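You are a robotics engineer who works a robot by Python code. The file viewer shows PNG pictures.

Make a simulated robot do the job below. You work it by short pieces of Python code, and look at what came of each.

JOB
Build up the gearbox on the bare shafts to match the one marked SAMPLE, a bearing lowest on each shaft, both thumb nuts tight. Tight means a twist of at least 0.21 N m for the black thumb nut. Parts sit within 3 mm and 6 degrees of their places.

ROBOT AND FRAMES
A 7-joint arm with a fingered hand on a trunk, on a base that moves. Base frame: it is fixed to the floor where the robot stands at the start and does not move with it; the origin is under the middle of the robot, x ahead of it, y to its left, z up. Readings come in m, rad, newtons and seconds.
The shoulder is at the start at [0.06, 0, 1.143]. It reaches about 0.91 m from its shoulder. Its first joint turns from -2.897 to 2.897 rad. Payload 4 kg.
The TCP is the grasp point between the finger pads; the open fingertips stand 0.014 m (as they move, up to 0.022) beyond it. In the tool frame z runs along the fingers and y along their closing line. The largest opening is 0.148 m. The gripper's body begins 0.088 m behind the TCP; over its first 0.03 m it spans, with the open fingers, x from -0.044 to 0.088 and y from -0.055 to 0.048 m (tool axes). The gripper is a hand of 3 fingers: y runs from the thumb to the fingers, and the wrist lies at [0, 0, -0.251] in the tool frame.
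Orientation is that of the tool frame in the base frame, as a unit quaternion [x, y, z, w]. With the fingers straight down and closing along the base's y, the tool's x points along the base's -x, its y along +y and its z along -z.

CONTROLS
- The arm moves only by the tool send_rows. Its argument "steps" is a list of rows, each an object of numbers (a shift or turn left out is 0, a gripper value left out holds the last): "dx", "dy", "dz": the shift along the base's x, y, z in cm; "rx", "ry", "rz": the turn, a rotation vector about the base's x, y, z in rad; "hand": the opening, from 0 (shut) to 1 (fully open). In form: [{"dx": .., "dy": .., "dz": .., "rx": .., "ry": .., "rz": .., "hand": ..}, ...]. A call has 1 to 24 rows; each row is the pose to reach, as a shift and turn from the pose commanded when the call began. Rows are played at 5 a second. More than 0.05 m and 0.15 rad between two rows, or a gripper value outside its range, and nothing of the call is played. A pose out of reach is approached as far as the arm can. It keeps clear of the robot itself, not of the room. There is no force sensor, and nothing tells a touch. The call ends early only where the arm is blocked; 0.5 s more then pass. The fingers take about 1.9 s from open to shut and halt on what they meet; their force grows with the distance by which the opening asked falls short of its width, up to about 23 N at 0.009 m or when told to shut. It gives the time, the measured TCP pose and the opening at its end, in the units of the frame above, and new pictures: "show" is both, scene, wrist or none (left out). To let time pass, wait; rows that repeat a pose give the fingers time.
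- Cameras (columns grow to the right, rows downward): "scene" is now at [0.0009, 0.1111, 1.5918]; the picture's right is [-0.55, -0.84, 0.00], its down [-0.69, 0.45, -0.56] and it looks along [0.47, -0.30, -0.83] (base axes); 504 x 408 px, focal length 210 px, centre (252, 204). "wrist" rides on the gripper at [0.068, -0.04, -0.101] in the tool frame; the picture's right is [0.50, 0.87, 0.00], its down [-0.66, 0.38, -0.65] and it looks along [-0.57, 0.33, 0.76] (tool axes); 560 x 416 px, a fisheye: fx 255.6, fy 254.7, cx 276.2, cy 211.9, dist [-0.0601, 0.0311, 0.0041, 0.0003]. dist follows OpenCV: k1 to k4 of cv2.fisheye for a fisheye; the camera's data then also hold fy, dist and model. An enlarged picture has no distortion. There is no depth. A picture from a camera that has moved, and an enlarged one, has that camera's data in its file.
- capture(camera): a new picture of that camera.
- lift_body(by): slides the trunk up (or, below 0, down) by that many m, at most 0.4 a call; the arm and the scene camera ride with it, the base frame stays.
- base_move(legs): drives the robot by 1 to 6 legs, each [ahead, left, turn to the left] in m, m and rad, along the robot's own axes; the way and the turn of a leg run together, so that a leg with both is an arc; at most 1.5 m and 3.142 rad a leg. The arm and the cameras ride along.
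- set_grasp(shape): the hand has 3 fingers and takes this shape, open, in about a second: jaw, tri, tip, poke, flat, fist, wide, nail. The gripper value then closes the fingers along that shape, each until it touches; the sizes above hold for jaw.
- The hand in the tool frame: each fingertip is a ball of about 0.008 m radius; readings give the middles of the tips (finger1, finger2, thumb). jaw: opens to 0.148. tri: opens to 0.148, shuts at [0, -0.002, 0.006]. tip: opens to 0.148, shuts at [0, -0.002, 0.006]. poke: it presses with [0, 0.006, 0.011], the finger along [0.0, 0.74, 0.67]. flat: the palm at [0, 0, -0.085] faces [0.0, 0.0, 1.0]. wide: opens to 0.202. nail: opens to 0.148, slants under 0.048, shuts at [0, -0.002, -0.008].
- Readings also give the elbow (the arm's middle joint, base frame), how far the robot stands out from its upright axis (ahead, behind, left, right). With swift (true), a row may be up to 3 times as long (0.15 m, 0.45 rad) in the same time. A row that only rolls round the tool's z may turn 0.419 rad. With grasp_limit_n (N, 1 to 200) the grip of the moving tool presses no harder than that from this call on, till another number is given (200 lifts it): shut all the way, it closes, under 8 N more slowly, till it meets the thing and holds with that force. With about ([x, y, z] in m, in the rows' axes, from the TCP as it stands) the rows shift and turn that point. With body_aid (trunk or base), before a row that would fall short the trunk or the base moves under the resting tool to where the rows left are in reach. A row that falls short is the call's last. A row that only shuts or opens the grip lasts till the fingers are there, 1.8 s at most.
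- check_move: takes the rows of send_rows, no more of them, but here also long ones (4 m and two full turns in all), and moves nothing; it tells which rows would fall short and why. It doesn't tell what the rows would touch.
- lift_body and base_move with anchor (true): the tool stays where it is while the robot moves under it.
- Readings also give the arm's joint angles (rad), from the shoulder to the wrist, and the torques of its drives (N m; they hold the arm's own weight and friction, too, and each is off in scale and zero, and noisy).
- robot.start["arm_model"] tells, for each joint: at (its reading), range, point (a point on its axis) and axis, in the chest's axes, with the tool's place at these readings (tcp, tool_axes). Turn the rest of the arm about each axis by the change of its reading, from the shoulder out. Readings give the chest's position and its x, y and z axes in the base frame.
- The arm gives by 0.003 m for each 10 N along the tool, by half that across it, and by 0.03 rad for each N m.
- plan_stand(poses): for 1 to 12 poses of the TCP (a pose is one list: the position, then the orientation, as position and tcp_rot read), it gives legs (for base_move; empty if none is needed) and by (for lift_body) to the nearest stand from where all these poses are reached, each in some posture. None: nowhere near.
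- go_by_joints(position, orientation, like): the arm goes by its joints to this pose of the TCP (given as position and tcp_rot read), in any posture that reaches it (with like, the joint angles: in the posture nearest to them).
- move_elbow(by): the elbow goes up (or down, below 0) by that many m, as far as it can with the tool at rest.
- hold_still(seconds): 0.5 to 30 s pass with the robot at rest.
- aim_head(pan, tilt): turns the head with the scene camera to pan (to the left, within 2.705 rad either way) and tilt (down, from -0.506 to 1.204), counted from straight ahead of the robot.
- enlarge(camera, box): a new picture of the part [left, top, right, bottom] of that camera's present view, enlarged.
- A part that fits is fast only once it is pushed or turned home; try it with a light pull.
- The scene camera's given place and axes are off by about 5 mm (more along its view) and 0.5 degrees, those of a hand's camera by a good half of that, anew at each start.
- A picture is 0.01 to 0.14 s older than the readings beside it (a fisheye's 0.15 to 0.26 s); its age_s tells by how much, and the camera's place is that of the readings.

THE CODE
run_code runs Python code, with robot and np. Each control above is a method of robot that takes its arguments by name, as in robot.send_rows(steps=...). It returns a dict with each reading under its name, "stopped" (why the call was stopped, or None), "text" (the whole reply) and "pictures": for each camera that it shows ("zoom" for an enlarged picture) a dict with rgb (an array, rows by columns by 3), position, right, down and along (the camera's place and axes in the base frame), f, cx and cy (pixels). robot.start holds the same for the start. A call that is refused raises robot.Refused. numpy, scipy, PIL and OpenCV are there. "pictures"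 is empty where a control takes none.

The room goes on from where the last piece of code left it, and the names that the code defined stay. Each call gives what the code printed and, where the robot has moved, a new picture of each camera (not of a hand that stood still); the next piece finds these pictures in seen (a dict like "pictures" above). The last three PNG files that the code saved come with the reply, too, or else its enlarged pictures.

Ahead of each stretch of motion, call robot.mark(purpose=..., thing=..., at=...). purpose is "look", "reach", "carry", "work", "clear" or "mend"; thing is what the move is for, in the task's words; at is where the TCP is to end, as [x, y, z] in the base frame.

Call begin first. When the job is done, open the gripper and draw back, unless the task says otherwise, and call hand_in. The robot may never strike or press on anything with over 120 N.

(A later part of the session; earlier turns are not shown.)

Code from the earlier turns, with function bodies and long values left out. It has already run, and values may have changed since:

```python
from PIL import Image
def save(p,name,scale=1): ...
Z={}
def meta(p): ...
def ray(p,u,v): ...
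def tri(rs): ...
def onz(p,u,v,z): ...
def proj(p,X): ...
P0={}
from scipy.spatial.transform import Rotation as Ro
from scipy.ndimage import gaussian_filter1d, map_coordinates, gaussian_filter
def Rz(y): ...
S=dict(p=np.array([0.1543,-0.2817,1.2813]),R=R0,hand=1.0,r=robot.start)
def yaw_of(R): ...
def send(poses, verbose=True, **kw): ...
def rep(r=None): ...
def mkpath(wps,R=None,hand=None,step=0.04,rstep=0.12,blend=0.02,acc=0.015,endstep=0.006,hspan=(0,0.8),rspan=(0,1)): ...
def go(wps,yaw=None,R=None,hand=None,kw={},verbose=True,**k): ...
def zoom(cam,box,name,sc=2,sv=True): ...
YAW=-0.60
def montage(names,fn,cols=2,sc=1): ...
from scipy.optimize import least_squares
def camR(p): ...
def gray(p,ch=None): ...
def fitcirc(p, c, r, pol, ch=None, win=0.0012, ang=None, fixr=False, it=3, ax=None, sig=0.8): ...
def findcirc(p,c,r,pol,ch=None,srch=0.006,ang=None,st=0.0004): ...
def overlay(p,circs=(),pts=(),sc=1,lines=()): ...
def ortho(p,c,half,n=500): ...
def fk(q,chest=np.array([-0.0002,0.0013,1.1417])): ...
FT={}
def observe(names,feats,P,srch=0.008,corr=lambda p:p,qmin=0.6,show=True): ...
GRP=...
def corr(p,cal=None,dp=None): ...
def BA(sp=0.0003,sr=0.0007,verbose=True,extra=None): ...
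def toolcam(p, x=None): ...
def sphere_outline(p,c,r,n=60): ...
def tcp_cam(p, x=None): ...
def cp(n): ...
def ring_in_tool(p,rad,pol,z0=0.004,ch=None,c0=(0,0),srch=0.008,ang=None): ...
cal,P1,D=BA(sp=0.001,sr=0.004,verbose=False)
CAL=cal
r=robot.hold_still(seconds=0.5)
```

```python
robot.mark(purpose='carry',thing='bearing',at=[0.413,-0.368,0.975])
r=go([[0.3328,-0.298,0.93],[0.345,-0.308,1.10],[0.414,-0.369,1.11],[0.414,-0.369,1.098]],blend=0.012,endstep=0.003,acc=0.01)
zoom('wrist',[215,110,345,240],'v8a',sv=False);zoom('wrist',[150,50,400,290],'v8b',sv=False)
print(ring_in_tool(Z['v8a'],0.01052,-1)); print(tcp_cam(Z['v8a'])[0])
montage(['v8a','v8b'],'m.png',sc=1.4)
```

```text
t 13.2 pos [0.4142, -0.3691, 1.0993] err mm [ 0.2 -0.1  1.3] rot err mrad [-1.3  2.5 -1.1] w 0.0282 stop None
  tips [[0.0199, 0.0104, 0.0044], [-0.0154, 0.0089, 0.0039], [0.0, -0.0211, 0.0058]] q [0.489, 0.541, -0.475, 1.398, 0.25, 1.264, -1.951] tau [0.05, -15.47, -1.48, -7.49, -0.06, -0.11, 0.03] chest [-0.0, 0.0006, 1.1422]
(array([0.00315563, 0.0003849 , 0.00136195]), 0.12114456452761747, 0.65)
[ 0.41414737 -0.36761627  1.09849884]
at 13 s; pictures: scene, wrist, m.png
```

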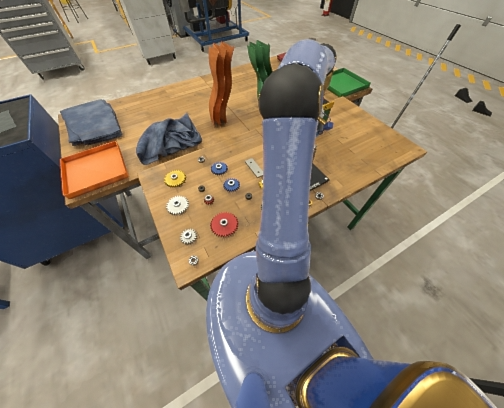

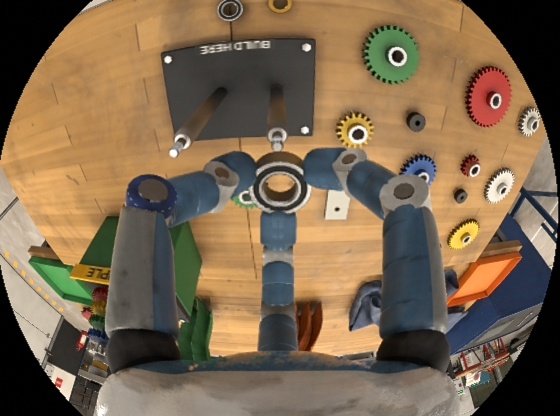

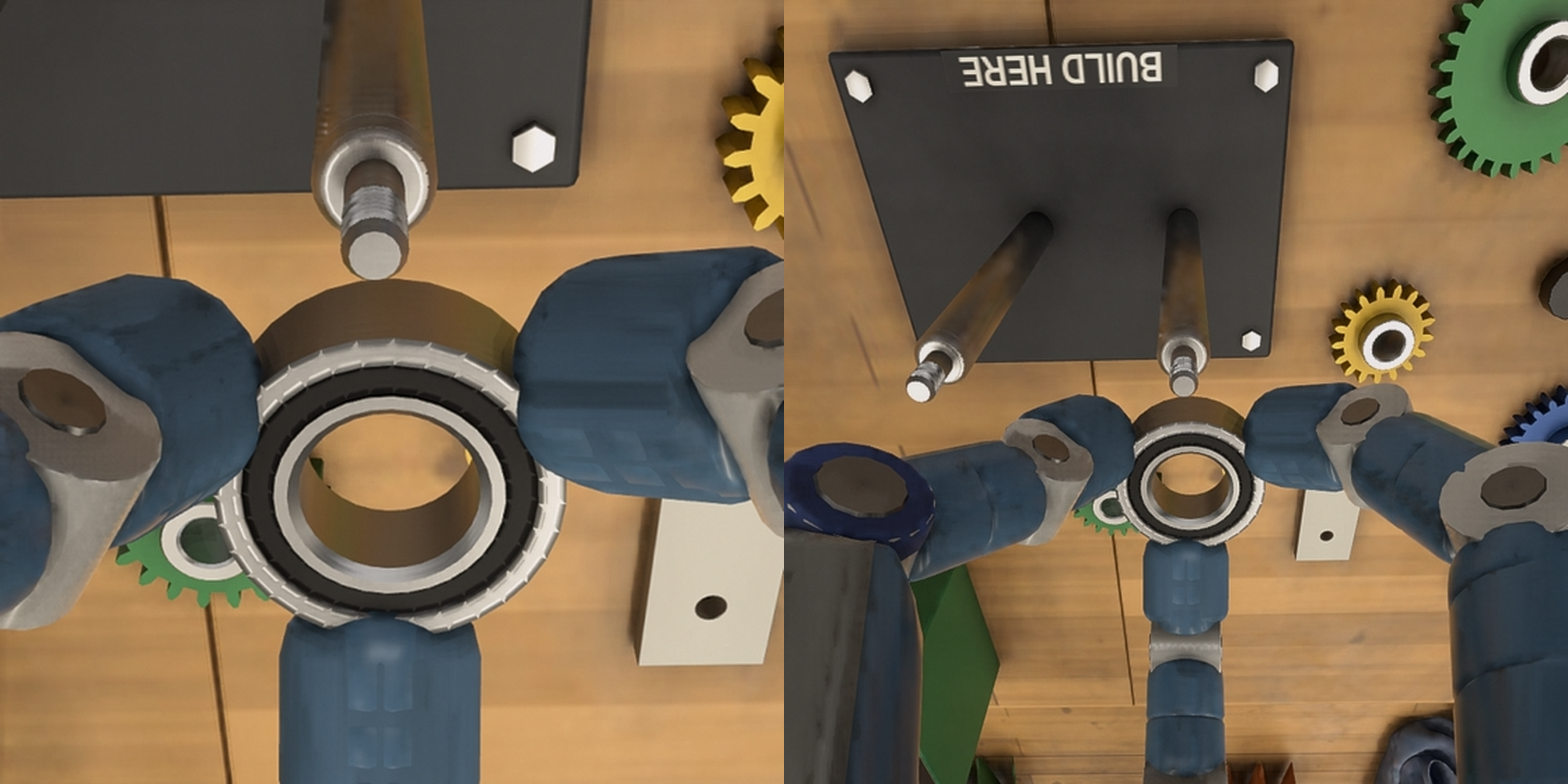

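```python
def axes_of(n):
    n=np.array(n,float);n/=np.linalg.norm(n); ex=np.cross([0,1,0],n);ex/=np.linalg.norm(ex); return ex,np.cross(n,ex)
def edgepts(p,c,n,r,pol,ch=None,win=0.0008,ang=None,sig=0.8):
    g=gaussian_filter(gray(p,ch),sig); ex,ey=axes_of(n)
    th=np.linspace(0,2*np.pi,180,endpoint=False) if ang is None else np.radians(ang)
    Dv=np.outer(np.cos(th),ex)+np.outer(np.sin(th),ey); ts=np.linspace(-win,win,61)
    uv=proj(p,c+Dv[:,None,:]*(r+ts)[None,:,None]); I=map_coordinates(g,[uv[...,1]-0.5,uv[...,0]-0.5],order=1,mode='nearest')
    G=gaussian_filter1d(np.gradient(I,axis=1),1.5,axis=1)*pol
    j=G[:,2:-2].argmax(1)+2;i=np.arange(len(th));a,b,cc=G[i,j-1],G[i,j],G[i,j+1];off=np.clip(0.5*(a-cc)/np.minimum(a-2*b+cc,-1e-9),-1,1)
    e=proj(p,c+Dv*(r+ts[j]+off*(ts[1]-ts[0]))[:,None]); return e,np.clip(b/np.percentile(b,70),0,1)
def rays(p,uv):
    d=p['along']+((uv[:,0]-p['cx'])/p['f'])[:,None]*p['right']+((uv[:,1]-p['cy'])/p['f'])[:,None]*p['down']; return d
def fit3d(p,c,rings,n=(0,0,1),ch=None,tiltprior=0.3,win=0.001):
    c=np.array(c,float);x=np.r_[c,n[0]/n[2],n[1]/n[2]]
    for it in range(4):
        E=[edgepts(p,x[:3],[x[3],x[4],1],r,pol,ch,win=win if it==0 else 0.0005) for r,pol in rings]
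        Ds=[rays(p,e) for e,w in E]
        def f(x):
            nn=np.array([x[3],x[4],1]); out=[]
            for (r,pol),(e,w),d in zip(rings,E,Ds):
                X=p['position']+d*(((x[:3]-p['position'])@nn)/(d@nn))[:,None]
                out.append((np.linalg.norm(X-x[:3],axis=1)-r)*w*1e3)
            return np.r_[np.concatenate(out),x[3:]/tiltprior*0.05]
        x=least_squares(f,x,loss='cauchy',f_scale=0.06,x_scale=[1e-3]*3+[0.01]*2).x
    res=np.abs(f(x)[:-2]); nn=np.array([x[3],x[4],1]); nn/=np.linalg.norm(nn)
    return x[:3],nn,float(np.median(res)),float((res<0.1).mean())
BR=[(0.01052,-1),(0.00927,1)]
for n in ['v5a','v6a','v7a','v7b','v8a']:
    c=ring_in_tool(Z[n],0.01052,-1)[0]; c,nn,res,q=fit3d(toolcam(Z[n]),c,BR); print(n,(c*1e3).round(2),np.degrees(nn[:2]).round(2),round(res,3),q)
zoom('wrist',[150,115,210,175],'v8c',sv=False);zoom('wrist',[245,110,305,170],'v8d',sv=False);zoom('wrist',[330,20,430,160],'v8e',sv=False);zoom('wrist',[150,0,320,80],'v8f',sv=False)
P0['Rtop']=onz(corr(Z['v8b']),(921-784)/1.4,388/1.4,1.0493);FT['Rtop']=FT['Ltop'];GRP['Rtop']='top';FT['Ltop']['r']=0.003
observe(['v8c','v8d'],['Ltop','Rtop'],P0,corr=corr,qmin=0.5,srch=0.005)
observe(['ss4'],['Rtop'],P0,corr=corr,qmin=0.3,srch=0.005)
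observe(['v8e'],['gl','ys'],P0,corr=corr,qmin=0.5)
observe(['v8f','v8d'],['bolt1','bolt2','bolt3','b1'],P0,corr=corr,qmin=0.45)
def extra(cal,P):
    # ring seen in v7b must be at the fingertips' centre
    q=toolcam(Z['v7b'],cal['w']); q0=toolcam(Z['v7b'],W7); o,d=ray(q,*proj(q0,C7)); X=o+d*np.linalg.norm(C7-q0['position'])
    return (X[:2]-[0.0031,-0.0004])/0.0006
W7=CAL['w'].copy(); C7=ring_in_tool(Z['v7b'],0.01052,-1)[0]
cal,P1,D=BA(sp=0.001,sr=0.004,verbose=False,extra=extra)
print(np.linalg.norm(P1['Ltop']-P1['Rtop']))
```

```text
v5a [ 1.12 -0.92  8.32] [-0.11  0.07] 0.014 1.0
v6a [ 0.94 -0.98  4.51] [0.   0.12] 0.013 1.0
v7a [ 1.23 -0.83  3.6 ] [0.07 0.1 ] 0.014 1.0
v7b [0.92 1.84 3.93] [0.15 0.22] 0.014 1.0
v8a [2.15 0.99 3.03] [-2.14  2.43] 0.015 1.0
v8c Rtop [ 407.5 -438.9 1049.3] 2.99 0.01 1.0 
v8d Ltop [ 411.5 -366.7 1049.3] 2.98 0.014 0.99 
ss4 Rtop [ 408.6 -439.  1049.3] 2.96 0.122 0.57 
v8e gl [ 360.5 -208.2  882.1] 9.23 0.051 0.8 
v8e ys [ 477.5 -258.5  882.1] 9.16 0.072 0.72 
v8f bolt1 [ 346.  -502.6  874.7] 5.05 0.146 0.52 
v8f bolt2 [ 355.8 -326.4  874.7] 5.13 0.154 0.49 
v8f b1 [ 295.4 -414.6  869.9] 13.65 0.047 0.88 
cost 12.873606700325205 90
w [-0.31 -0.03  0.09  3.94  2.86 -1.78] +- [0.63 0.65 2.71 1.96 2.   3.65]
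s [ 0.23 -2.61  0.49  7.11 -8.25  2.84]
pose 0.0 [-0.66  1.69  0.12 -0.16  0.15 -2.44]
pose 2.3 [ 0.21 -1.87 -0.25 -2.67 -1.45  9.16]
pose 4.2 [ 0.48  0.29 -0.61  1.71  0.68 -0.65]
pose 7.1 [-0.79  0.19 -0.26  0.64  2.13 -0.67]
pose 8.4 [-0.09 -0.28  1.34 -0.24 -0.98 -0.84]
pose 13.2 [ 0.85 -0.06 -0.15 -0.04  0.87 -0.1 ]
Ltop [ 409.1 -367.3 1049.8]; Rtop [ 405.2 -439.2 1049.8]; b1 [ 293.1 -415.2  870.4]; b2 [ 293.7 -288.1  870.4]; b2n [ 329.5 -297.2  870.4]; b3 [773.1 -88.2 870.4]; b4 [328.6 151.9 870.4]; bl [ 673.  -133.7  882.6]; bolt1 [ 343.6 -503.   875.2]; bolt2 [ 353.4 -327.1  875.2]; bolt3 [ 469.4 -333.4  875.2]; bs [ 553.5 -132.9  882.6]; gl [ 358.2 -209.1  882.6]; gs [ 573.5 -425.7  882.6]; rl [397.2 -10.  882.6]; rs [534.4 -11.8 882.6]; s1 [ 291.7 -354.7  870.4]; s2 [ 556.  -338.6  870.4]; wl [583.5 110.2 882.6]; ws [425.1 129.7 882.6]; yl [728.5  64.6 882.6]; ys [ 474.8 -259.4  882.6]; 
0.072034021713907
at 13 s; pictures: 092_zoom.png, 093_zoom.png, 094_zoom.png
```

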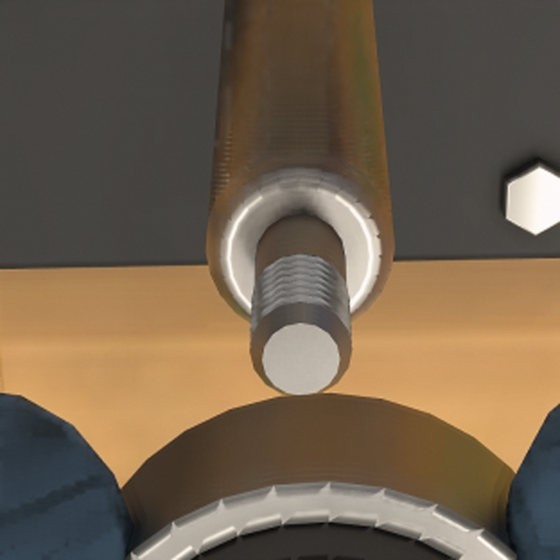

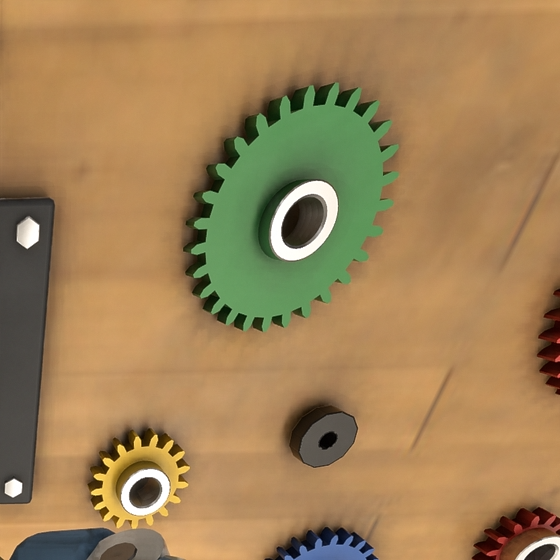

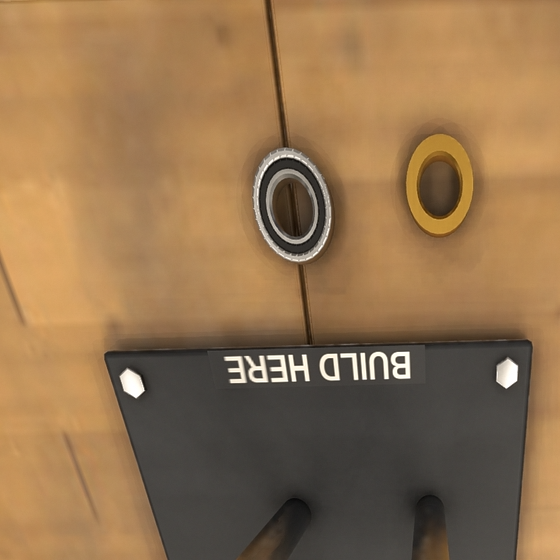

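```python
import time
CAL=cal; P0.update(P1); MAP={k:v.copy() for k,v in P1.items() if k not in('b2','b2n')}
FT['Ltop']['r']=0.003
for k in ['gs','ys','gl','bs','bl','rs','rl','wl','ws','yl']: FT[k]['r']=0.0092
for k in ['b1','b3','b4']: FT[k]=dict(r=0.01052,pol=-1,ch=None)
for k in ['s1','s2']: FT[k]['r']=0.0135
KD=np.array([-0.0601,0.0311,0.0041,0.0003])
def cam_at(p,pos,R):
    q=toolcam(p); M=R.as_matrix()
    q.update(position=pos+M@q['position'],right=M@q['right'],down=M@q['down'],along=M@q['along']); return q
def fish(Xt):
    # tool-frame point -> raw wrist pixel
    q=toolcam({}); d=np.array(Xt)-q['position']; a,b,c=d@q['right'],d@q['down'],d@q['along']
    rr=np.hypot(a,b); th=np.arctan2(rr,c); td=th*(1+KD[0]*th**2+KD[1]*th**4+KD[2]*th**6+KD[3]*th**8)
    return np.array([276.2+255.6*td*a/rr,211.9+254.7*td*b/rr]),th,np.linalg.norm(d)
NZ=[0]
def zoom_tool(Xt,half,name=None):
    uv,th,dist=fish(Xt); h=max(half/dist*255,22)
    if th>1.0 or not(12<uv[0]<548 and 12<uv[1]<404): return None
    NZ[0]+=1; name=name or 'z%d'%NZ[0]
    box=[max(uv[0]-h,0),max(uv[1]-h,0),min(uv[0]+h,560),min(uv[1]+h,416)]
    return zoom('wrist',box,name,sv=False)
EOFF=np.array([0.0003,0.001,0.0003]); ROFF=np.array([0.0,0.0015,-0.0012])
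def prior(): return S['p']+EOFF, Ro.from_rotvec(ROFF)*S['R']
def localize(feats,verbose=True,sp=0.001,sr=0.003):
    pos,R=prior(); obs=[]
    for k in feats:
        if k not in MAP: continue
        p=zoom_tool(R.inv().apply(MAP[k]-pos),FT[k]['r']*1.3+0.008,'loc_'+k)
        if p is None: continue
        q=cam_at(p,pos,R); f=FT[k]
        c=findcirc(q,MAP[k],f['r'],f['pol'],f['ch'],srch=0.004); c,r,res,qq=fitcirc(q,c,f['r'],f['pol'],f['ch'],win=0.0008)
        ok=qq>(0.42 if k.startswith('bolt') else 0.6) and abs(r/f['r']-1)<0.06
        if ok: obs.append((k,p,proj(q,c)))
    def f(x,det=False):
        res=[]
        for k,p,uv in obs:
            o,d=ray(cam_at(p,pos+x[:3],Ro.from_rotvec(x[3:])*R),*uv); e=MAP[k]-o; dist=np.linalg.norm(e); e=e-d*(e@d)
            res+=list(e/(0.00005+0.0005*dist))
            if det: print(k,round(np.linalg.norm(e)*1e3,2),end='; ')
        return np.r_[res,x[:3]/sp,x[3:]/sr]
    s=least_squares(f,np.zeros(6),loss='soft_l1',f_scale=2,x_scale=1e-3); x=s.x
    A=(pos+x[:3],Ro.from_rotvec(x[3:])*R)
    if verbose:
        f(x,True); print('\n actual-cmd mm',((A[0]-S['p'])*1e3).round(2),'mrad',((A[1]*S['R'].inv()).as_rotvec()*1e3).round(1),'sd',(np.sqrt(np.diag(np.linalg.inv(s.jac.T@s.jac)))*1e3).round(2))
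    S['act']=A; S['E']=(A[0]-S['p'],A[1]*S['R'].inv()); return A
def inhand(rings,c0=(0,0,0.004),ch=None,half=0.024,verbose=True):
    p=zoom_tool(np.array(c0),half,'inhand'); q=toolcam(p)
    c=findcirc(q,c0,rings[0][0],rings[0][1],ch,srch=0.008); c,r,res,qq=fitcirc(q,c,rings[0][0],rings[0][1],ch)
    c=q['position']+(c-q['position'])*rings[0][0]/r
    c,n,res,qq=fit3d(q,c,rings,ch=ch)
    if verbose: print('in hand',(c*1e3).round(2),'tilt deg',np.degrees(n[:2]).round(2),'res',round(res,3),'q',round(qq,2))
    S['c'],S['n']=c,n; return c,n
def align(a,b):
    v=np.cross(a,b); s=np.linalg.norm(v)
    return Ro.from_rotvec(v/s*np.arctan2(s,a@b)) if s>1e-9 else Ro.identity()
def cmd_for(X,dyaw=0.0,level=1.0):
    # commanded TCP pose which puts the held part's top centre at X, level
    Ra=S['E'][1]*S['R']; nw=Ra.apply(S['n']); Rd=Rz(dyaw)*Ro.from_rotvec(align(nw,np.array([0,0,-1.])).as_rotvec()*level)*Ra
    return np.array(X)-Rd.apply(S['c'])-S['E'][0], S['E'][1].inv()*Rd
ALLF=['Ltop','Rtop','bolt1','bolt2','bolt3','b1','s1','gl','ys','rl']
localize(ALLF); inhand(BR)
ZT=MAP['Ltop'][2]
pc,Rc=cmd_for([*MAP['Ltop'][:2],ZT+0.024]); print(pc,yaw_of(Rc))
pc2,Rc=cmd_for([*MAP['Ltop'][:2],ZT-0.004])
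r=go([pc,pc2],R=Rc,blend=0.003,endstep=0.003,acc=0.004,rspan=(0,0.45))
time.sleep(0.4)
localize(ALLF); inhand(BR)
print('ring top in world',S['act'][0]+S['act'][1].apply(S['c'])-MAP['Ltop'],np.degrees(S['act'][1].apply(S['n'])))
save(Z['inhand'],'m.png',1.5)
```

```text
Ltop 0.02; Rtop 0.03; bolt1 0.07; bolt2 0.05; bolt3 0.05; gl 0.05; ys 0.03; rl 0.03; 
 actual-cmd mm [0.89 1.32 0.33] mrad [ 1.4  3.1 -2.5] sd [0.18 0.14 0.23 0.72 0.91 0.63]
in hand [ 4.09 -1.02  3.03] tilt deg [-2.09  2.36] res 0.013 q 1.0
[ 0.41232328 -0.37001742  1.07632597] [-0.02942552  0.04441566 -0.59997763]
t 14.9 pos [0.4128, -0.3702, 1.0463] err mm [ 0.5 -0.2 -2. ] rot err mrad [ 0.4 -2.  -2.9] w 0.0278 stop None
  tips [[0.0199, 0.0104, 0.0044], [-0.0167, 0.0086, 0.0042], [0.0, -0.0197, 0.0052]] q [0.473, 0.604, -0.466, 1.463, 0.229, 1.157, -1.934] tau [0.03, -15.8, -1.68, -7.14, -0.14, -0.09, 0.07] chest [0.0001, 0.0005, 1.1422]
Ltop 0.02; bolt1 0.14; bolt2 0.1; b1 0.1; gl 0.03; 
 actual-cmd mm [ 0.8   1.17 -0.07] mrad [-2.  -0.6 -3.7] sd [0.25 0.11 0.33 0.76 1.56 0.9 ]
in hand [ 3.69 -0.7   3.27] tilt deg [-0.89  1.42] res 0.013 q 1.0
ring top in world [ 0.00041804 -0.00012399 -0.00468312] [ -1.31198002  -0.28760505 -57.28003441]
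at 15 s; pictures: scene, wrist, m.png
```

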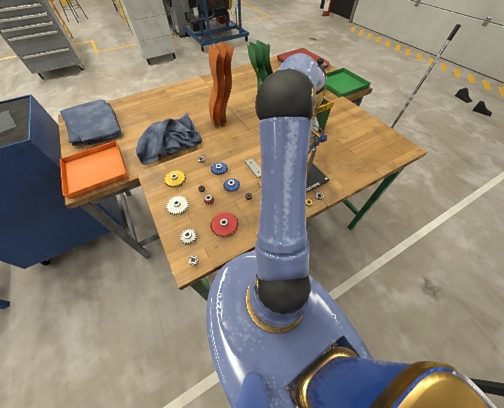

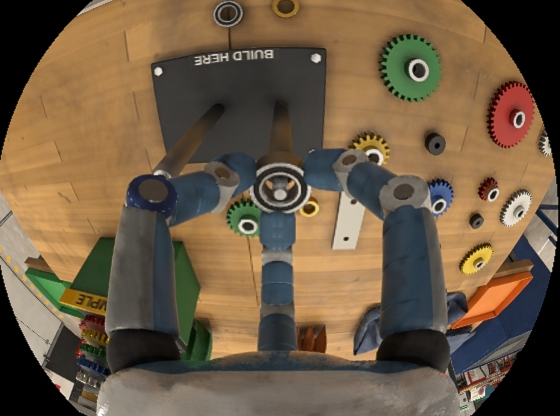

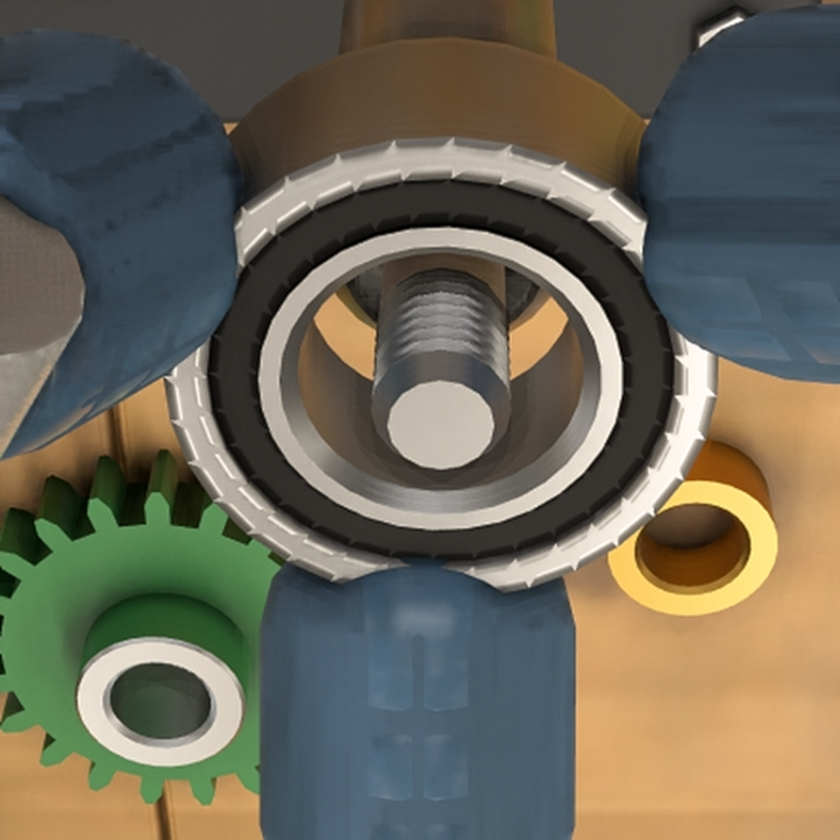

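```python
pc,Rc=cmd_for([*MAP['Ltop'][:2],ZT-0.012],level=0.8)
pc2,_=cmd_for([*MAP['Ltop'][:2],ZT-0.040],level=0.8)
r=go([pc,pc2],R=Rc,blend=0.002,step=0.006,endstep=0.003,acc=0.004,rspan=(0,0.25))
time.sleep(0.4)
localize(ALLF); inhand(BR)
print('ring top in world',S['act'][0]+S['act'][1].apply(S['c'])-MAP['Ltop'],np.degrees(S['act'][1].apply(S['n'])))
save(Z['inhand'],'m.png',1)
```

```text
t 16.6 pos [0.4113, -0.3704, 1.0128] err mm [-0.5 -0.5 -0.3] rot err mrad [-0.2  0.6 -2.8] w 0.0272 stop None
  tips [[0.0199, 0.0104, 0.0044], [-0.0167, 0.0086, 0.0042], [0.0, -0.0197, 0.0052]] q [0.476, 0.641, -0.468, 1.522, 0.278, 1.063, -1.972] tau [0.79, -16.17, -2.14, -6.78, -0.24, -0.26, 0.02] chest [-0.0002, -0.0008, 1.1439]
Ltop 0.01; bolt1 0.05; bolt2 0.07; gl 0.06; 
 actual-cmd mm [0.98 0.81 1.35] mrad [-0.9  1.5 -3.9] sd [0.27 0.09 0.3  0.71 1.94 0.89]
in hand [ 3.62 -0.59  3.28] tilt deg [-0.99  1.57] res 0.011 q 0.97
ring top in world [ 0.00029231 -0.00030887 -0.0385921 ] [ -0.22091299   0.06889067 -57.29531221]
at 17 s; pictures: scene, wrist, m.png
```

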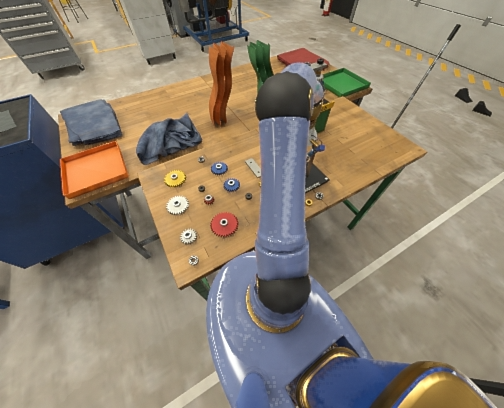

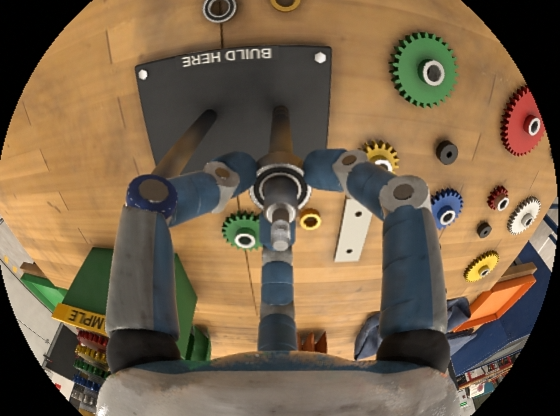

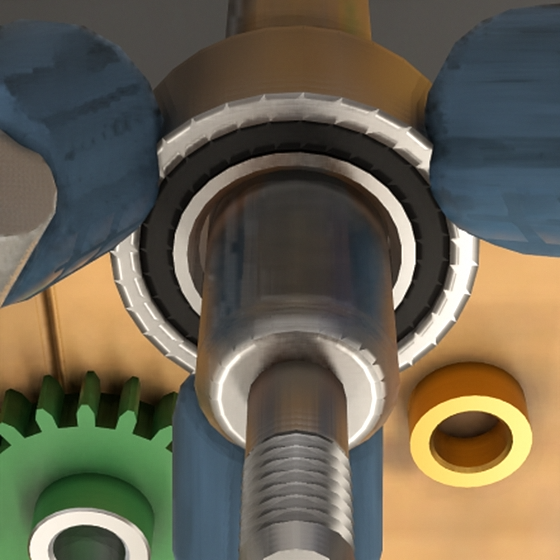

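```python
r=go([S['p']-[0,0,0.039]],step=0.014,endstep=0.004,acc=0.006)
robot.mark(purpose='clear',thing='bearing',at=[0.412,-0.37,1.09])
r=send([(S['p'],S['R'],0.32)])
time.sleep(0.6)
zoom('wrist',[200,80,360,240],'r1',sv=False); save(Z['r1'],'m.png',1.5)
```

```text
t 17.8 pos [0.4122, -0.3689, 0.9729] err mm [ 0.4  1.  -1.2] rot err mrad [-0.2  0.6 -2.8] w 0.0272 stop None
  tips [[0.019, 0.0113, 0.0044], [-0.0167, 0.0086, 0.0042], [0.0, -0.0197, 0.0052]] q [0.492, 0.693, -0.44, 1.562, 0.298, 0.97, -1.984] tau [0.34, -16.99, -1.85, -6.68, -0.1, -0.13, 0.1] chest [-0.0003, -0.0009, 1.1439]
t 19.2 pos [0.4126, -0.3697, 0.9745] err mm [0.8 0.2 0.4] rot err mrad [-0.8 -1.3 -0.9] w 0.0469 stop None
  tips [[0.0277, 0.016, 0.0064], [-0.0265, 0.016, 0.0049], [0.0001, -0.0313, 0.0057]] q [0.492, 0.691, -0.442, 1.562, 0.297, 0.97, -1.984] tau [0.22, -15.89, -1.83, -6.68, -0.11, -0.07, 0.07] chest [-0.0003, -0.0008, 1.1439]
at 19 s; pictures: scene, wrist, m.png
```

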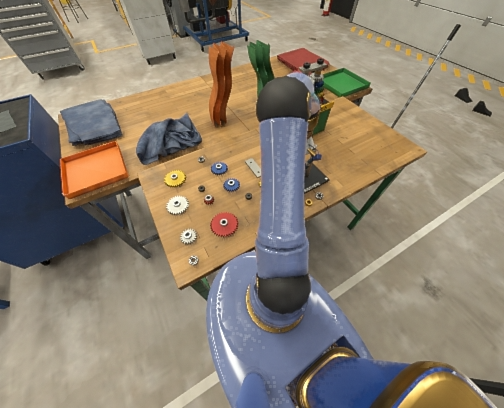

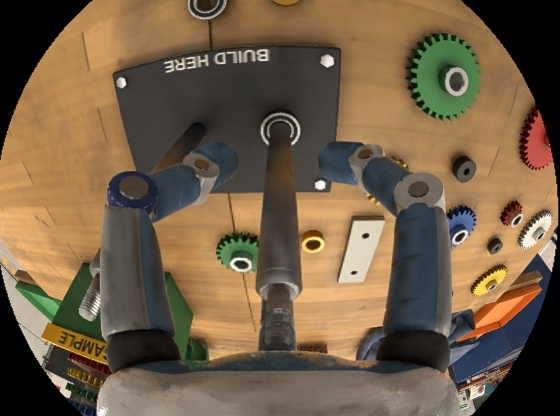

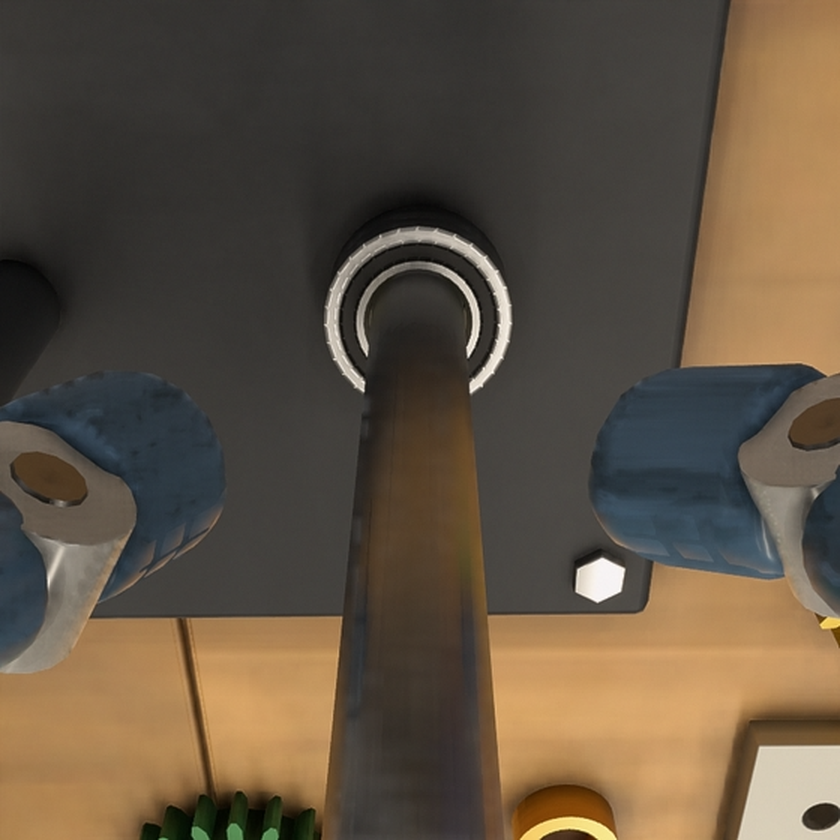

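```python
def height_on(shaft,rings,zguess,ch=None,span=0.02):
    # height of a ring that sits on a shaft, seen from the present pose
    pos,R=S['act']; X=np.array([*MAP[shaft][:2],zguess]); p=zoom_tool(R.inv().apply(X-pos),0.04,'hon'); q=cam_at(p,pos,R)
    g=gaussian_filter(gray(q,ch),0.8); th=np.radians(np.arange(60,301,4)); Dv=np.stack([np.cos(th),np.sin(th),0*th],1); best=[]
    zs=np.arange(zguess-span,zguess+span,0.0002)
    for z in zs:
        sc=0
        for r,pol in rings:
            a=proj(q,np.array([X[0],X[1],z])+Dv*(r+0.0004));b=proj(q,np.array([X[0],X[1],z])+Dv*(r-0.0004))
            d=(map_coordinates(g,[a[:,1]-.5,a[:,0]-.5],order=1)-map_coordinates(g,[b[:,1]-.5,b[:,0]-.5],order=1))*pol
            sc+=np.mean(np.sign(d)*np.sqrt(np.abs(d)))
        best.append(sc)
    return zs[int(np.argmax(best))],max(best)
localize(ALLF); print(height_on('Ltop',BR+[(0.0136,1)],0.8824))
def grasp_cmd(k,ztool=0.0035):
    return MAP[k]+[0,0,ztool]-np.array([0.0005,0.001,0.0015])
g=grasp_cmd('b1')
robot.mark(purpose='reach',thing='bearing',at=g.tolist())
p=S['p']
r=go([[p[0]-0.002,p[1]+0.001,1.095],[0.31,-0.405,1.10],[g[0],g[1],0.97],g],yaw=-0.10,blend=0.012,endstep=0.003,acc=0.01,rspan=(0.25,0.8))
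time.sleep(0.4)
inhand(BR); save(Z['inhand'],'m.png',1)
```

```text
bolt1 0.07; bolt2 0.04; bolt3 0.09; gl 0.06; 
 actual-cmd mm [ 0.78  1.14 -0.69] mrad [-0.  -0.8 -3.3] sd [0.25 0.24 0.19 1.62 2.24 0.77]
(np.float64(0.8853999999999974), np.float64(36.8594393539878))
t 22.7 pos [0.2929, -0.4165, 0.8751] err mm [ 0.3 -0.3  2.7] rot err mrad [-0.1 -2.  -4. ] w 0.0474 stop None
  tips [[0.0277, 0.016, 0.0064], [-0.0265, 0.016, 0.0049], [0.0001, -0.0313, 0.0057]] q [0.902, 0.759, -0.211, 1.759, 0.243, 0.648, -2.719] tau [0.05, -13.88, -0.83, -4.61, -0.06, -0.26, 0.08] chest [-0.0006, -0.0005, 1.144]
in hand [-0.47 -1.29  3.7 ] tilt deg [ 0.13 -0.08] res 0.012 q 1.0
at 23 s; pictures: scene, wrist, m.png
```

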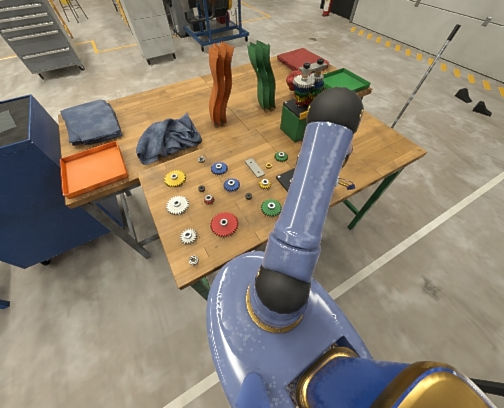

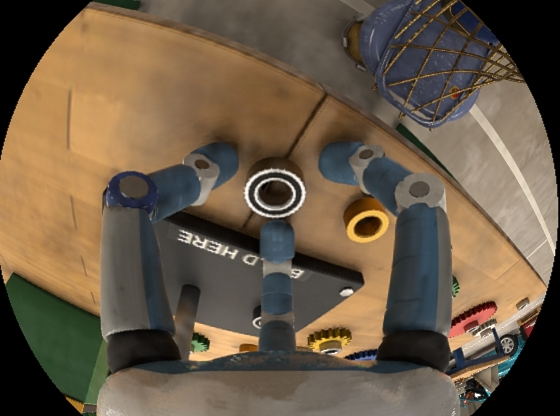

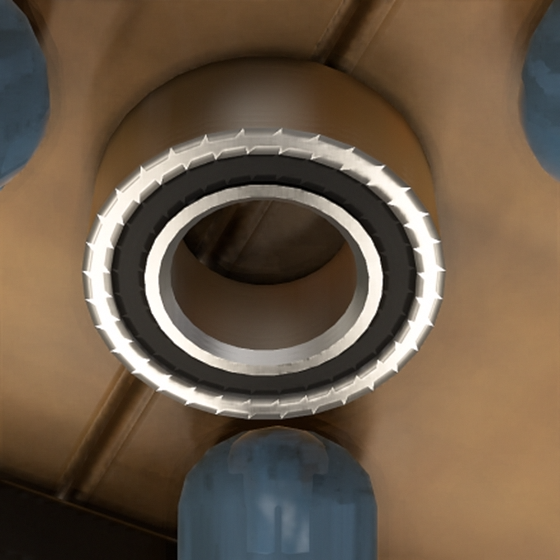

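```python
def grip(n=12,rows=3):
    return send([(S['p'],S['R'],0.0)]*(1+rows),grasp_limit_n=n)
grip(10)
sh=MAP['Rtop']
robot.mark(purpose='carry',thing='bearing',at=[sh[0],sh[1],0.974])
p=S['p']; hv=np.array([sh[0],sh[1],ZT+0.030])-EOFF
r=go([[p[0],p[1],0.93],[p[0]+0.012,p[1]-0.003,1.10],[hv[0],hv[1],1.102],hv],yaw=YAW,blend=0.012,endstep=0.003,acc=0.01,rspan=(0.1,0.8))
time.sleep(0.4)
localize(ALLF); inhand(BR)
print('ring top in world',S['act'][0]+S['act'][1].apply(S['c'])-sh,np.degrees(S['act'][1].apply(S['n'])))
save(Z['inhand'],'m.png',1)
```

```text
t 24.0 pos [0.2918, -0.4155, 0.8762] err mm [-0.8  0.7  3.8] rot err mrad [-0.2 -4.  -6. ] w 0.0269 stop None
  tips [[0.0192, 0.0108, 0.0057], [-0.0209, 0.0118, 0.0057], [-0.0001, -0.0221, 0.0056]] q [0.904, 0.757, -0.209, 1.761, 0.244, 0.648, -2.721] tau [0.16, -12.33, -0.38, -4.49, -0.04, -0.09, 0.06] chest [-0.0007, -0.0004, 1.1439]
t 26.9 pos [0.4058, -0.4417, 1.0801] err mm [ 0.9 -1.5  0.6] rot err mrad [-0.7  4.4  5.2] w 0.0275 stop None
  tips [[0.0179, 0.0104, 0.005], [-0.0206, 0.011, 0.0063], [0.0004, -0.0198, 0.0057]] q [0.703, 0.695, -0.356, 1.175, 0.23, 1.311, -2.018] tau [0.46, -17.8, -1.35, -7.32, -0.06, -0.15, 0.02] chest [-0.0003, -0.0009, 1.1439]
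Ltop 0.03; bolt1 0.1; bolt2 0.17; gl 0.07; ys 0.08; 
 actual-cmd mm [ 0.5   0.95 -0.18] mrad [-1.9  2.8  2.1] sd [0.25 0.2  0.27 0.84 1.19 0.89]
in hand [-0.21  0.41  3.33] tilt deg [1.17 0.04] res 0.012 q 1.0
ring top in world [0.00059581 0.00016511 0.02619322] [ -1.10658155   0.58257089 -57.28213018]
at 27 s; pictures: scene, wrist, m.png
```

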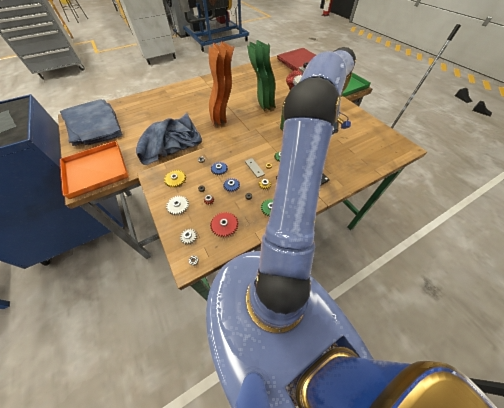

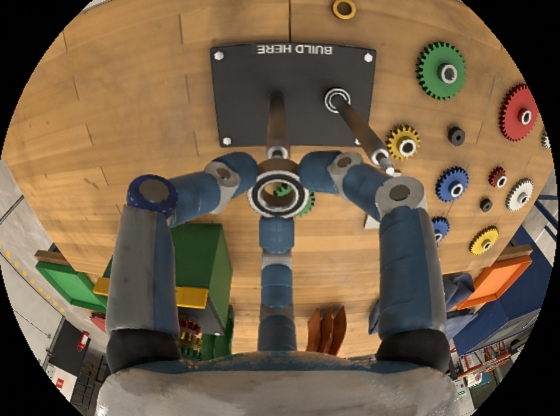

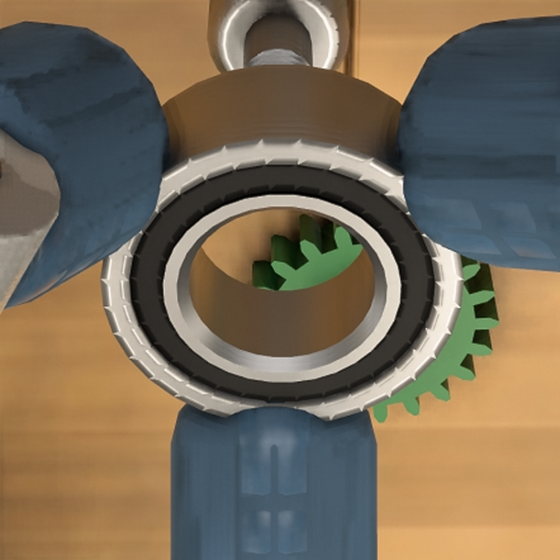

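```python
ZSH=ZT-0.022
def partpose(sh):
    c=S['act'][0]+S['act'][1].apply(S['c']); n=-S['act'][1].apply(S['n'])
    print('part top - axis mm',((c-MAP[sh])[:2]*1e3).round(2),'z',c[2].round(4),'tilt',np.degrees(n[:2]).round(2)); return c,n
def thread(sh,h,rings,ch=None,dyaw=0.0,eng=0.009,level=0.9):
    c,n=partpose(sh); xy=MAP[sh][:2]; c0=S['c'].copy()
    z1=min(c[2]-0.003,ZT+h+0.004)
    pc,Rc=cmd_for([*xy,z1],dyaw,level); pc2,_=cmd_for([*xy,ZSH+h-eng],dyaw,level)
    L=np.linalg.norm(pc-S['p']); L2=L+np.linalg.norm(pc2-pc)
    go([pc,pc2],R=Rc,blend=0.002,step=0.010,endstep=0.002,acc=0.002,rspan=(0,min(1,(L+0.012)/L2)))
    time.sleep(0.3); localize(ALLF); inhand(rings,c0=c0,ch=ch); c,n=partpose(sh)
    ok=abs(c[2]-(ZSH+h-eng))<0.003 and abs(S['c'][2]-c0[2])<0.0015 and np.degrees(np.linalg.norm(n[:2]))<2.5
    print('threaded',ok); return ok
ZMIN=0.974
if thread('Rtop',0.012,BR):
    r=go([[S['p'][0],S['p'][1],ZMIN]],step=0.016,endstep=0.004,acc=0.006)
    robot.mark(purpose='clear',thing='bearing',at=[0.405,-0.44,1.09])
    r=send([(S['p'],S['R'],0.32)])
    time.sleep(0.6)
    localize(ALLF); print(height_on('Rtop',BR+[(0.0136,1)],0.8824),height_on('Ltop',BR+[(0.0136,1)],0.8824))
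    zoom('wrist',[200,60,380,240],'r1',sv=False); save(Z['r1'],'m.png',1.5)
```

```text
part top - axis mm [0.6  0.17] z 1.076 tilt [ 1.11 -0.58]
t 28.8 pos [0.405, -0.4405, 1.0347] err mm [ 0.8 -0.2  0.4] rot err mrad [-1.3  3.8 -1.1] w 0.0274 stop None
  tips [[0.0164, 0.0097, 0.0053], [-0.0198, 0.0093, 0.0062], [-0.0001, -0.0198, 0.0062]] q [0.707, 0.714, -0.339, 1.283, 0.244, 1.168, -2.03] tau [0.37, -18.1, -1.44, -7.21, -0.09, -0.17, 0.03] chest [-0.0003, -0.0009, 1.1439]
Rtop 0.02; bolt1 0.02; bolt2 0.13; gl 0.13; ys 0.04; 
 actual-cmd mm [ 0.34  0.72 -0.14] mrad [-2.9  2.4 -4. ] sd [0.25 0.1  0.27 0.81 1.45 0.81]
in hand [-0.44  0.34  3.27] tilt deg [1.47 0.2 ] res 0.013 q 0.99
part top - axis mm [-0.   -0.43] z 1.0309 tilt [ 0.24 -0.31]
threaded True
t 30.5 pos [0.4052, -0.4399, 0.974] err mm [1.  0.4 0. ] rot err mrad [-1.3  3.8 -1.1] w 0.0274 stop None
  tips [[0.0164, 0.0097, 0.0053], [-0.0198, 0.0093, 0.0062], [-0.0001, -0.0198, 0.0062]] q [0.717, 0.784, -0.312, 1.351, 0.262, 1.028, -2.044] tau [0.71, -17.79, -1.22, -7.41, -0.04, -0.17, 0.05] chest [-0.0003, -0.0008, 1.1439]
t 31.8 pos [0.4052, -0.4399, 0.9743] err mm [1.  0.4 0.3] rot err mrad [-3.8  2.5 -1.1] w 0.0464 stop None
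  tips [[0.027, 0.0157, 0.0061], [-0.027, 0.0162, 0.0057], [0.0001, -0.0314, 0.0055]] q [0.717, 0.784, -0.312, 1.353, 0.262, 1.028, -2.044] tau [0.38, -17.82, -1.49, -7.04, -0.07, -0.1, 0.06] chest [-0.0003, -0.0009, 1.1439]
Ltop 0.05; bolt1 0.12; bolt2 0.12; ys 0.1; 
 actual-cmd mm [ 0.34  0.59 -0.51] mrad [-2.8  1.4 -4.2] sd [0.18 0.17 0.12 1.08 1.53 0.86]
(np.float64(0.8847999999999975), np.float64(35.79746041549416)) (np.float64(0.8847999999999975), np.float64(31.758613895062712))
at 32 s; pictures: scene, wrist, m.png
```

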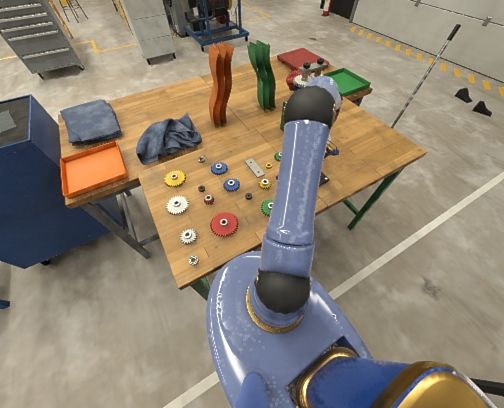

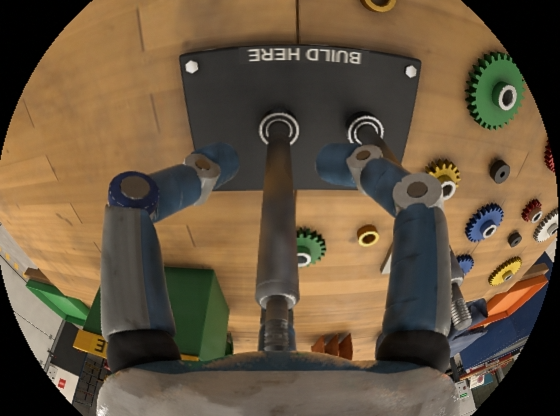

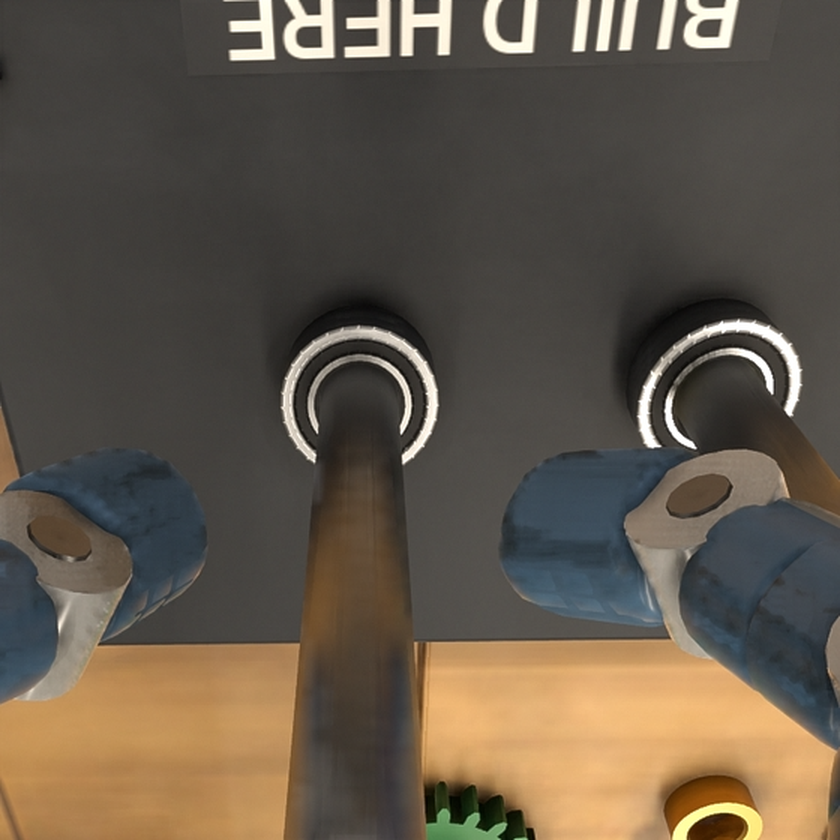

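```python
def cp(n): return corr(Z[n],CAL,D.get(Z[n]['t']) if Z[n]['cam']=='wrist' else None)
def polar(p,c,rs,th,ax=None):
    ex,ey=(np.array([1.,0,0]),np.array([0,1.,0])) if ax is None else ax
    X=np.array(c)+np.asarray(rs)[:,None,None]*(np.outer(np.cos(th),ex)+np.outer(np.sin(th),ey))[None]
    uv=proj(p,X); a=np.asarray(p['rgb']).astype(float); H,W=a.shape[:2]
    ok=(uv[...,0]>1)&(uv[...,0]<W-1)&(uv[...,1]>1)&(uv[...,1]<H-1)
    return np.stack([map_coordinates(a[...,k],[uv[...,1]-.5,uv[...,0]-.5],order=1) for k in range(3)],-1),ok
th=np.linspace(0,2*np.pi,720,endpoint=False)
strips=[]
for k,n in [('rs','st6'),('rl','st7'),('ys','st3'),('yl','ss0'),('gs','st1'),('gl','st5'),('bs','st4'),('bl','st4'),('ws','st7'),('wl','ss0')]:
    rs=np.arange(0.015,0.060,0.0005); I,ok=polar(cp(n),MAP[k]-[0,0,0.012],rs,th)
    F=np.abs(np.fft.rfft(I.mean(2),axis=1))[:,10:42]; i,j=np.unravel_index(F.argmax(),F.shape); print(k,'teeth',j+10,'at r',rs[i].round(4))
a=tri([ray(cp('sample1'),476/2,88/2),ray(cp('sample3'),489/2,892/2)]);b=tri([ray(cp('sample1'),682/2,27/2),ray(cp('sample3'),217/2,837/2)])
print(a,b,np.linalg.norm(a[0]-b[0]))
SA,SB=a[0],b[0]
print('shoulder', [ (z,fitcirc(cp('v8d'),[*MAP['Ltop'][:2],z],0.007,-1,ang=np.arange(100,260,3))[0].round(4)) for z in (1.026,1.028,1.030)])
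p=cp('v8b'); montage([overlay(p,[([*MAP['Ltop'][:2],z],0.008) for z in (0.8728,1.0288)]+[([*MAP['Rtop'][:2],z],0.008) for z in (0.8728,1.0288)],sc=3).crop((200,380,1000,900))],'m.png')
```

```text
rs teeth 13 at r 0.0175
rl teeth 35 at r 0.05
ys teeth 17 at r 0.0225
yl teeth 31 at r 0.0445
gs teeth 21 at r 0.0285
gl teeth 27 at r 0.0375
bs teeth 23 at r 0.032
bl teeth 25 at r 0.035
ws teeth 19 at r 0.0275
wl teeth 29 at r 0.041
(array([ 0.68682243, -0.60287549,  1.19696588]), [np.float64(0.00037049221501251603), np.float64(0.00037049221501239335)]) (array([ 0.68431952, -0.67664986,  1.1961558 ]), [np.float64(0.00030189330495286674), np.float64(0.0003018933049528134)]) 0.07382125944084976
shoulder [(1.026, array([ 0.408 , -0.3671,  1.026 ])), (1.028, array([ 0.4082, -0.3667,  1.028 ])), (1.03, array([ 0.4094, -0.3673,  1.03  ]))]
at 32 s; pictures: m.png
```

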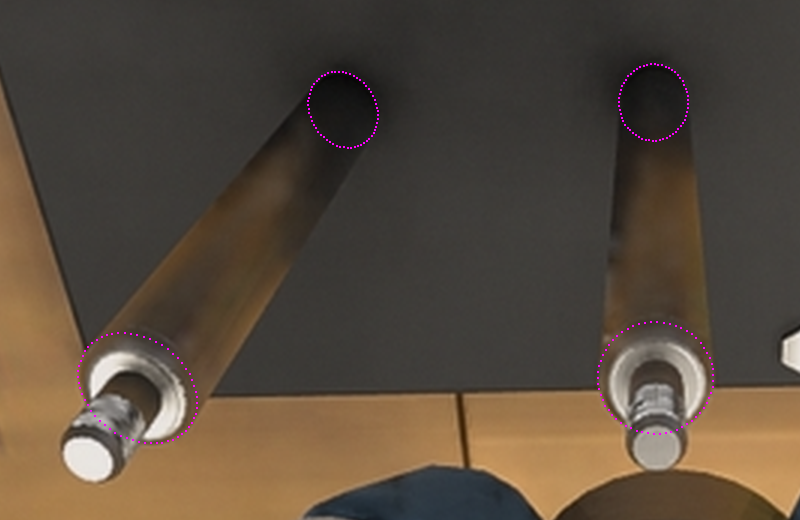

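```python
mid=(SA+SB)/2; u=(SA-SB); u[2]=0; u/=np.linalg.norm(u); A_=mid+u*0.036; B_=mid-u*0.036
ims=[]
for n,sc,crop in [('sample1',3,(350,300,1150,1150)),('sample3',2,(280,380,900,850))]:
  for bl,br in [(25,23),(23,25)]:
    cs=[]
    for lev,(nl,nr) in enumerate([(29,19),(bl,br)]):
        z=-0.060-0.024*lev
        cs+=[(A_+[0,0,z],0.0015*(nl+2)),(B_+[0,0,z],0.0015*(nr+2))]
    im=overlay(cp(n),cs,sc=sc).crop(crop); ims.append(im.resize((800,int(im.height*800/im.width)),Image.LANCZOS))
montage(ims,'m.png')
```

```text
at 32 s; pictures: m.png
```

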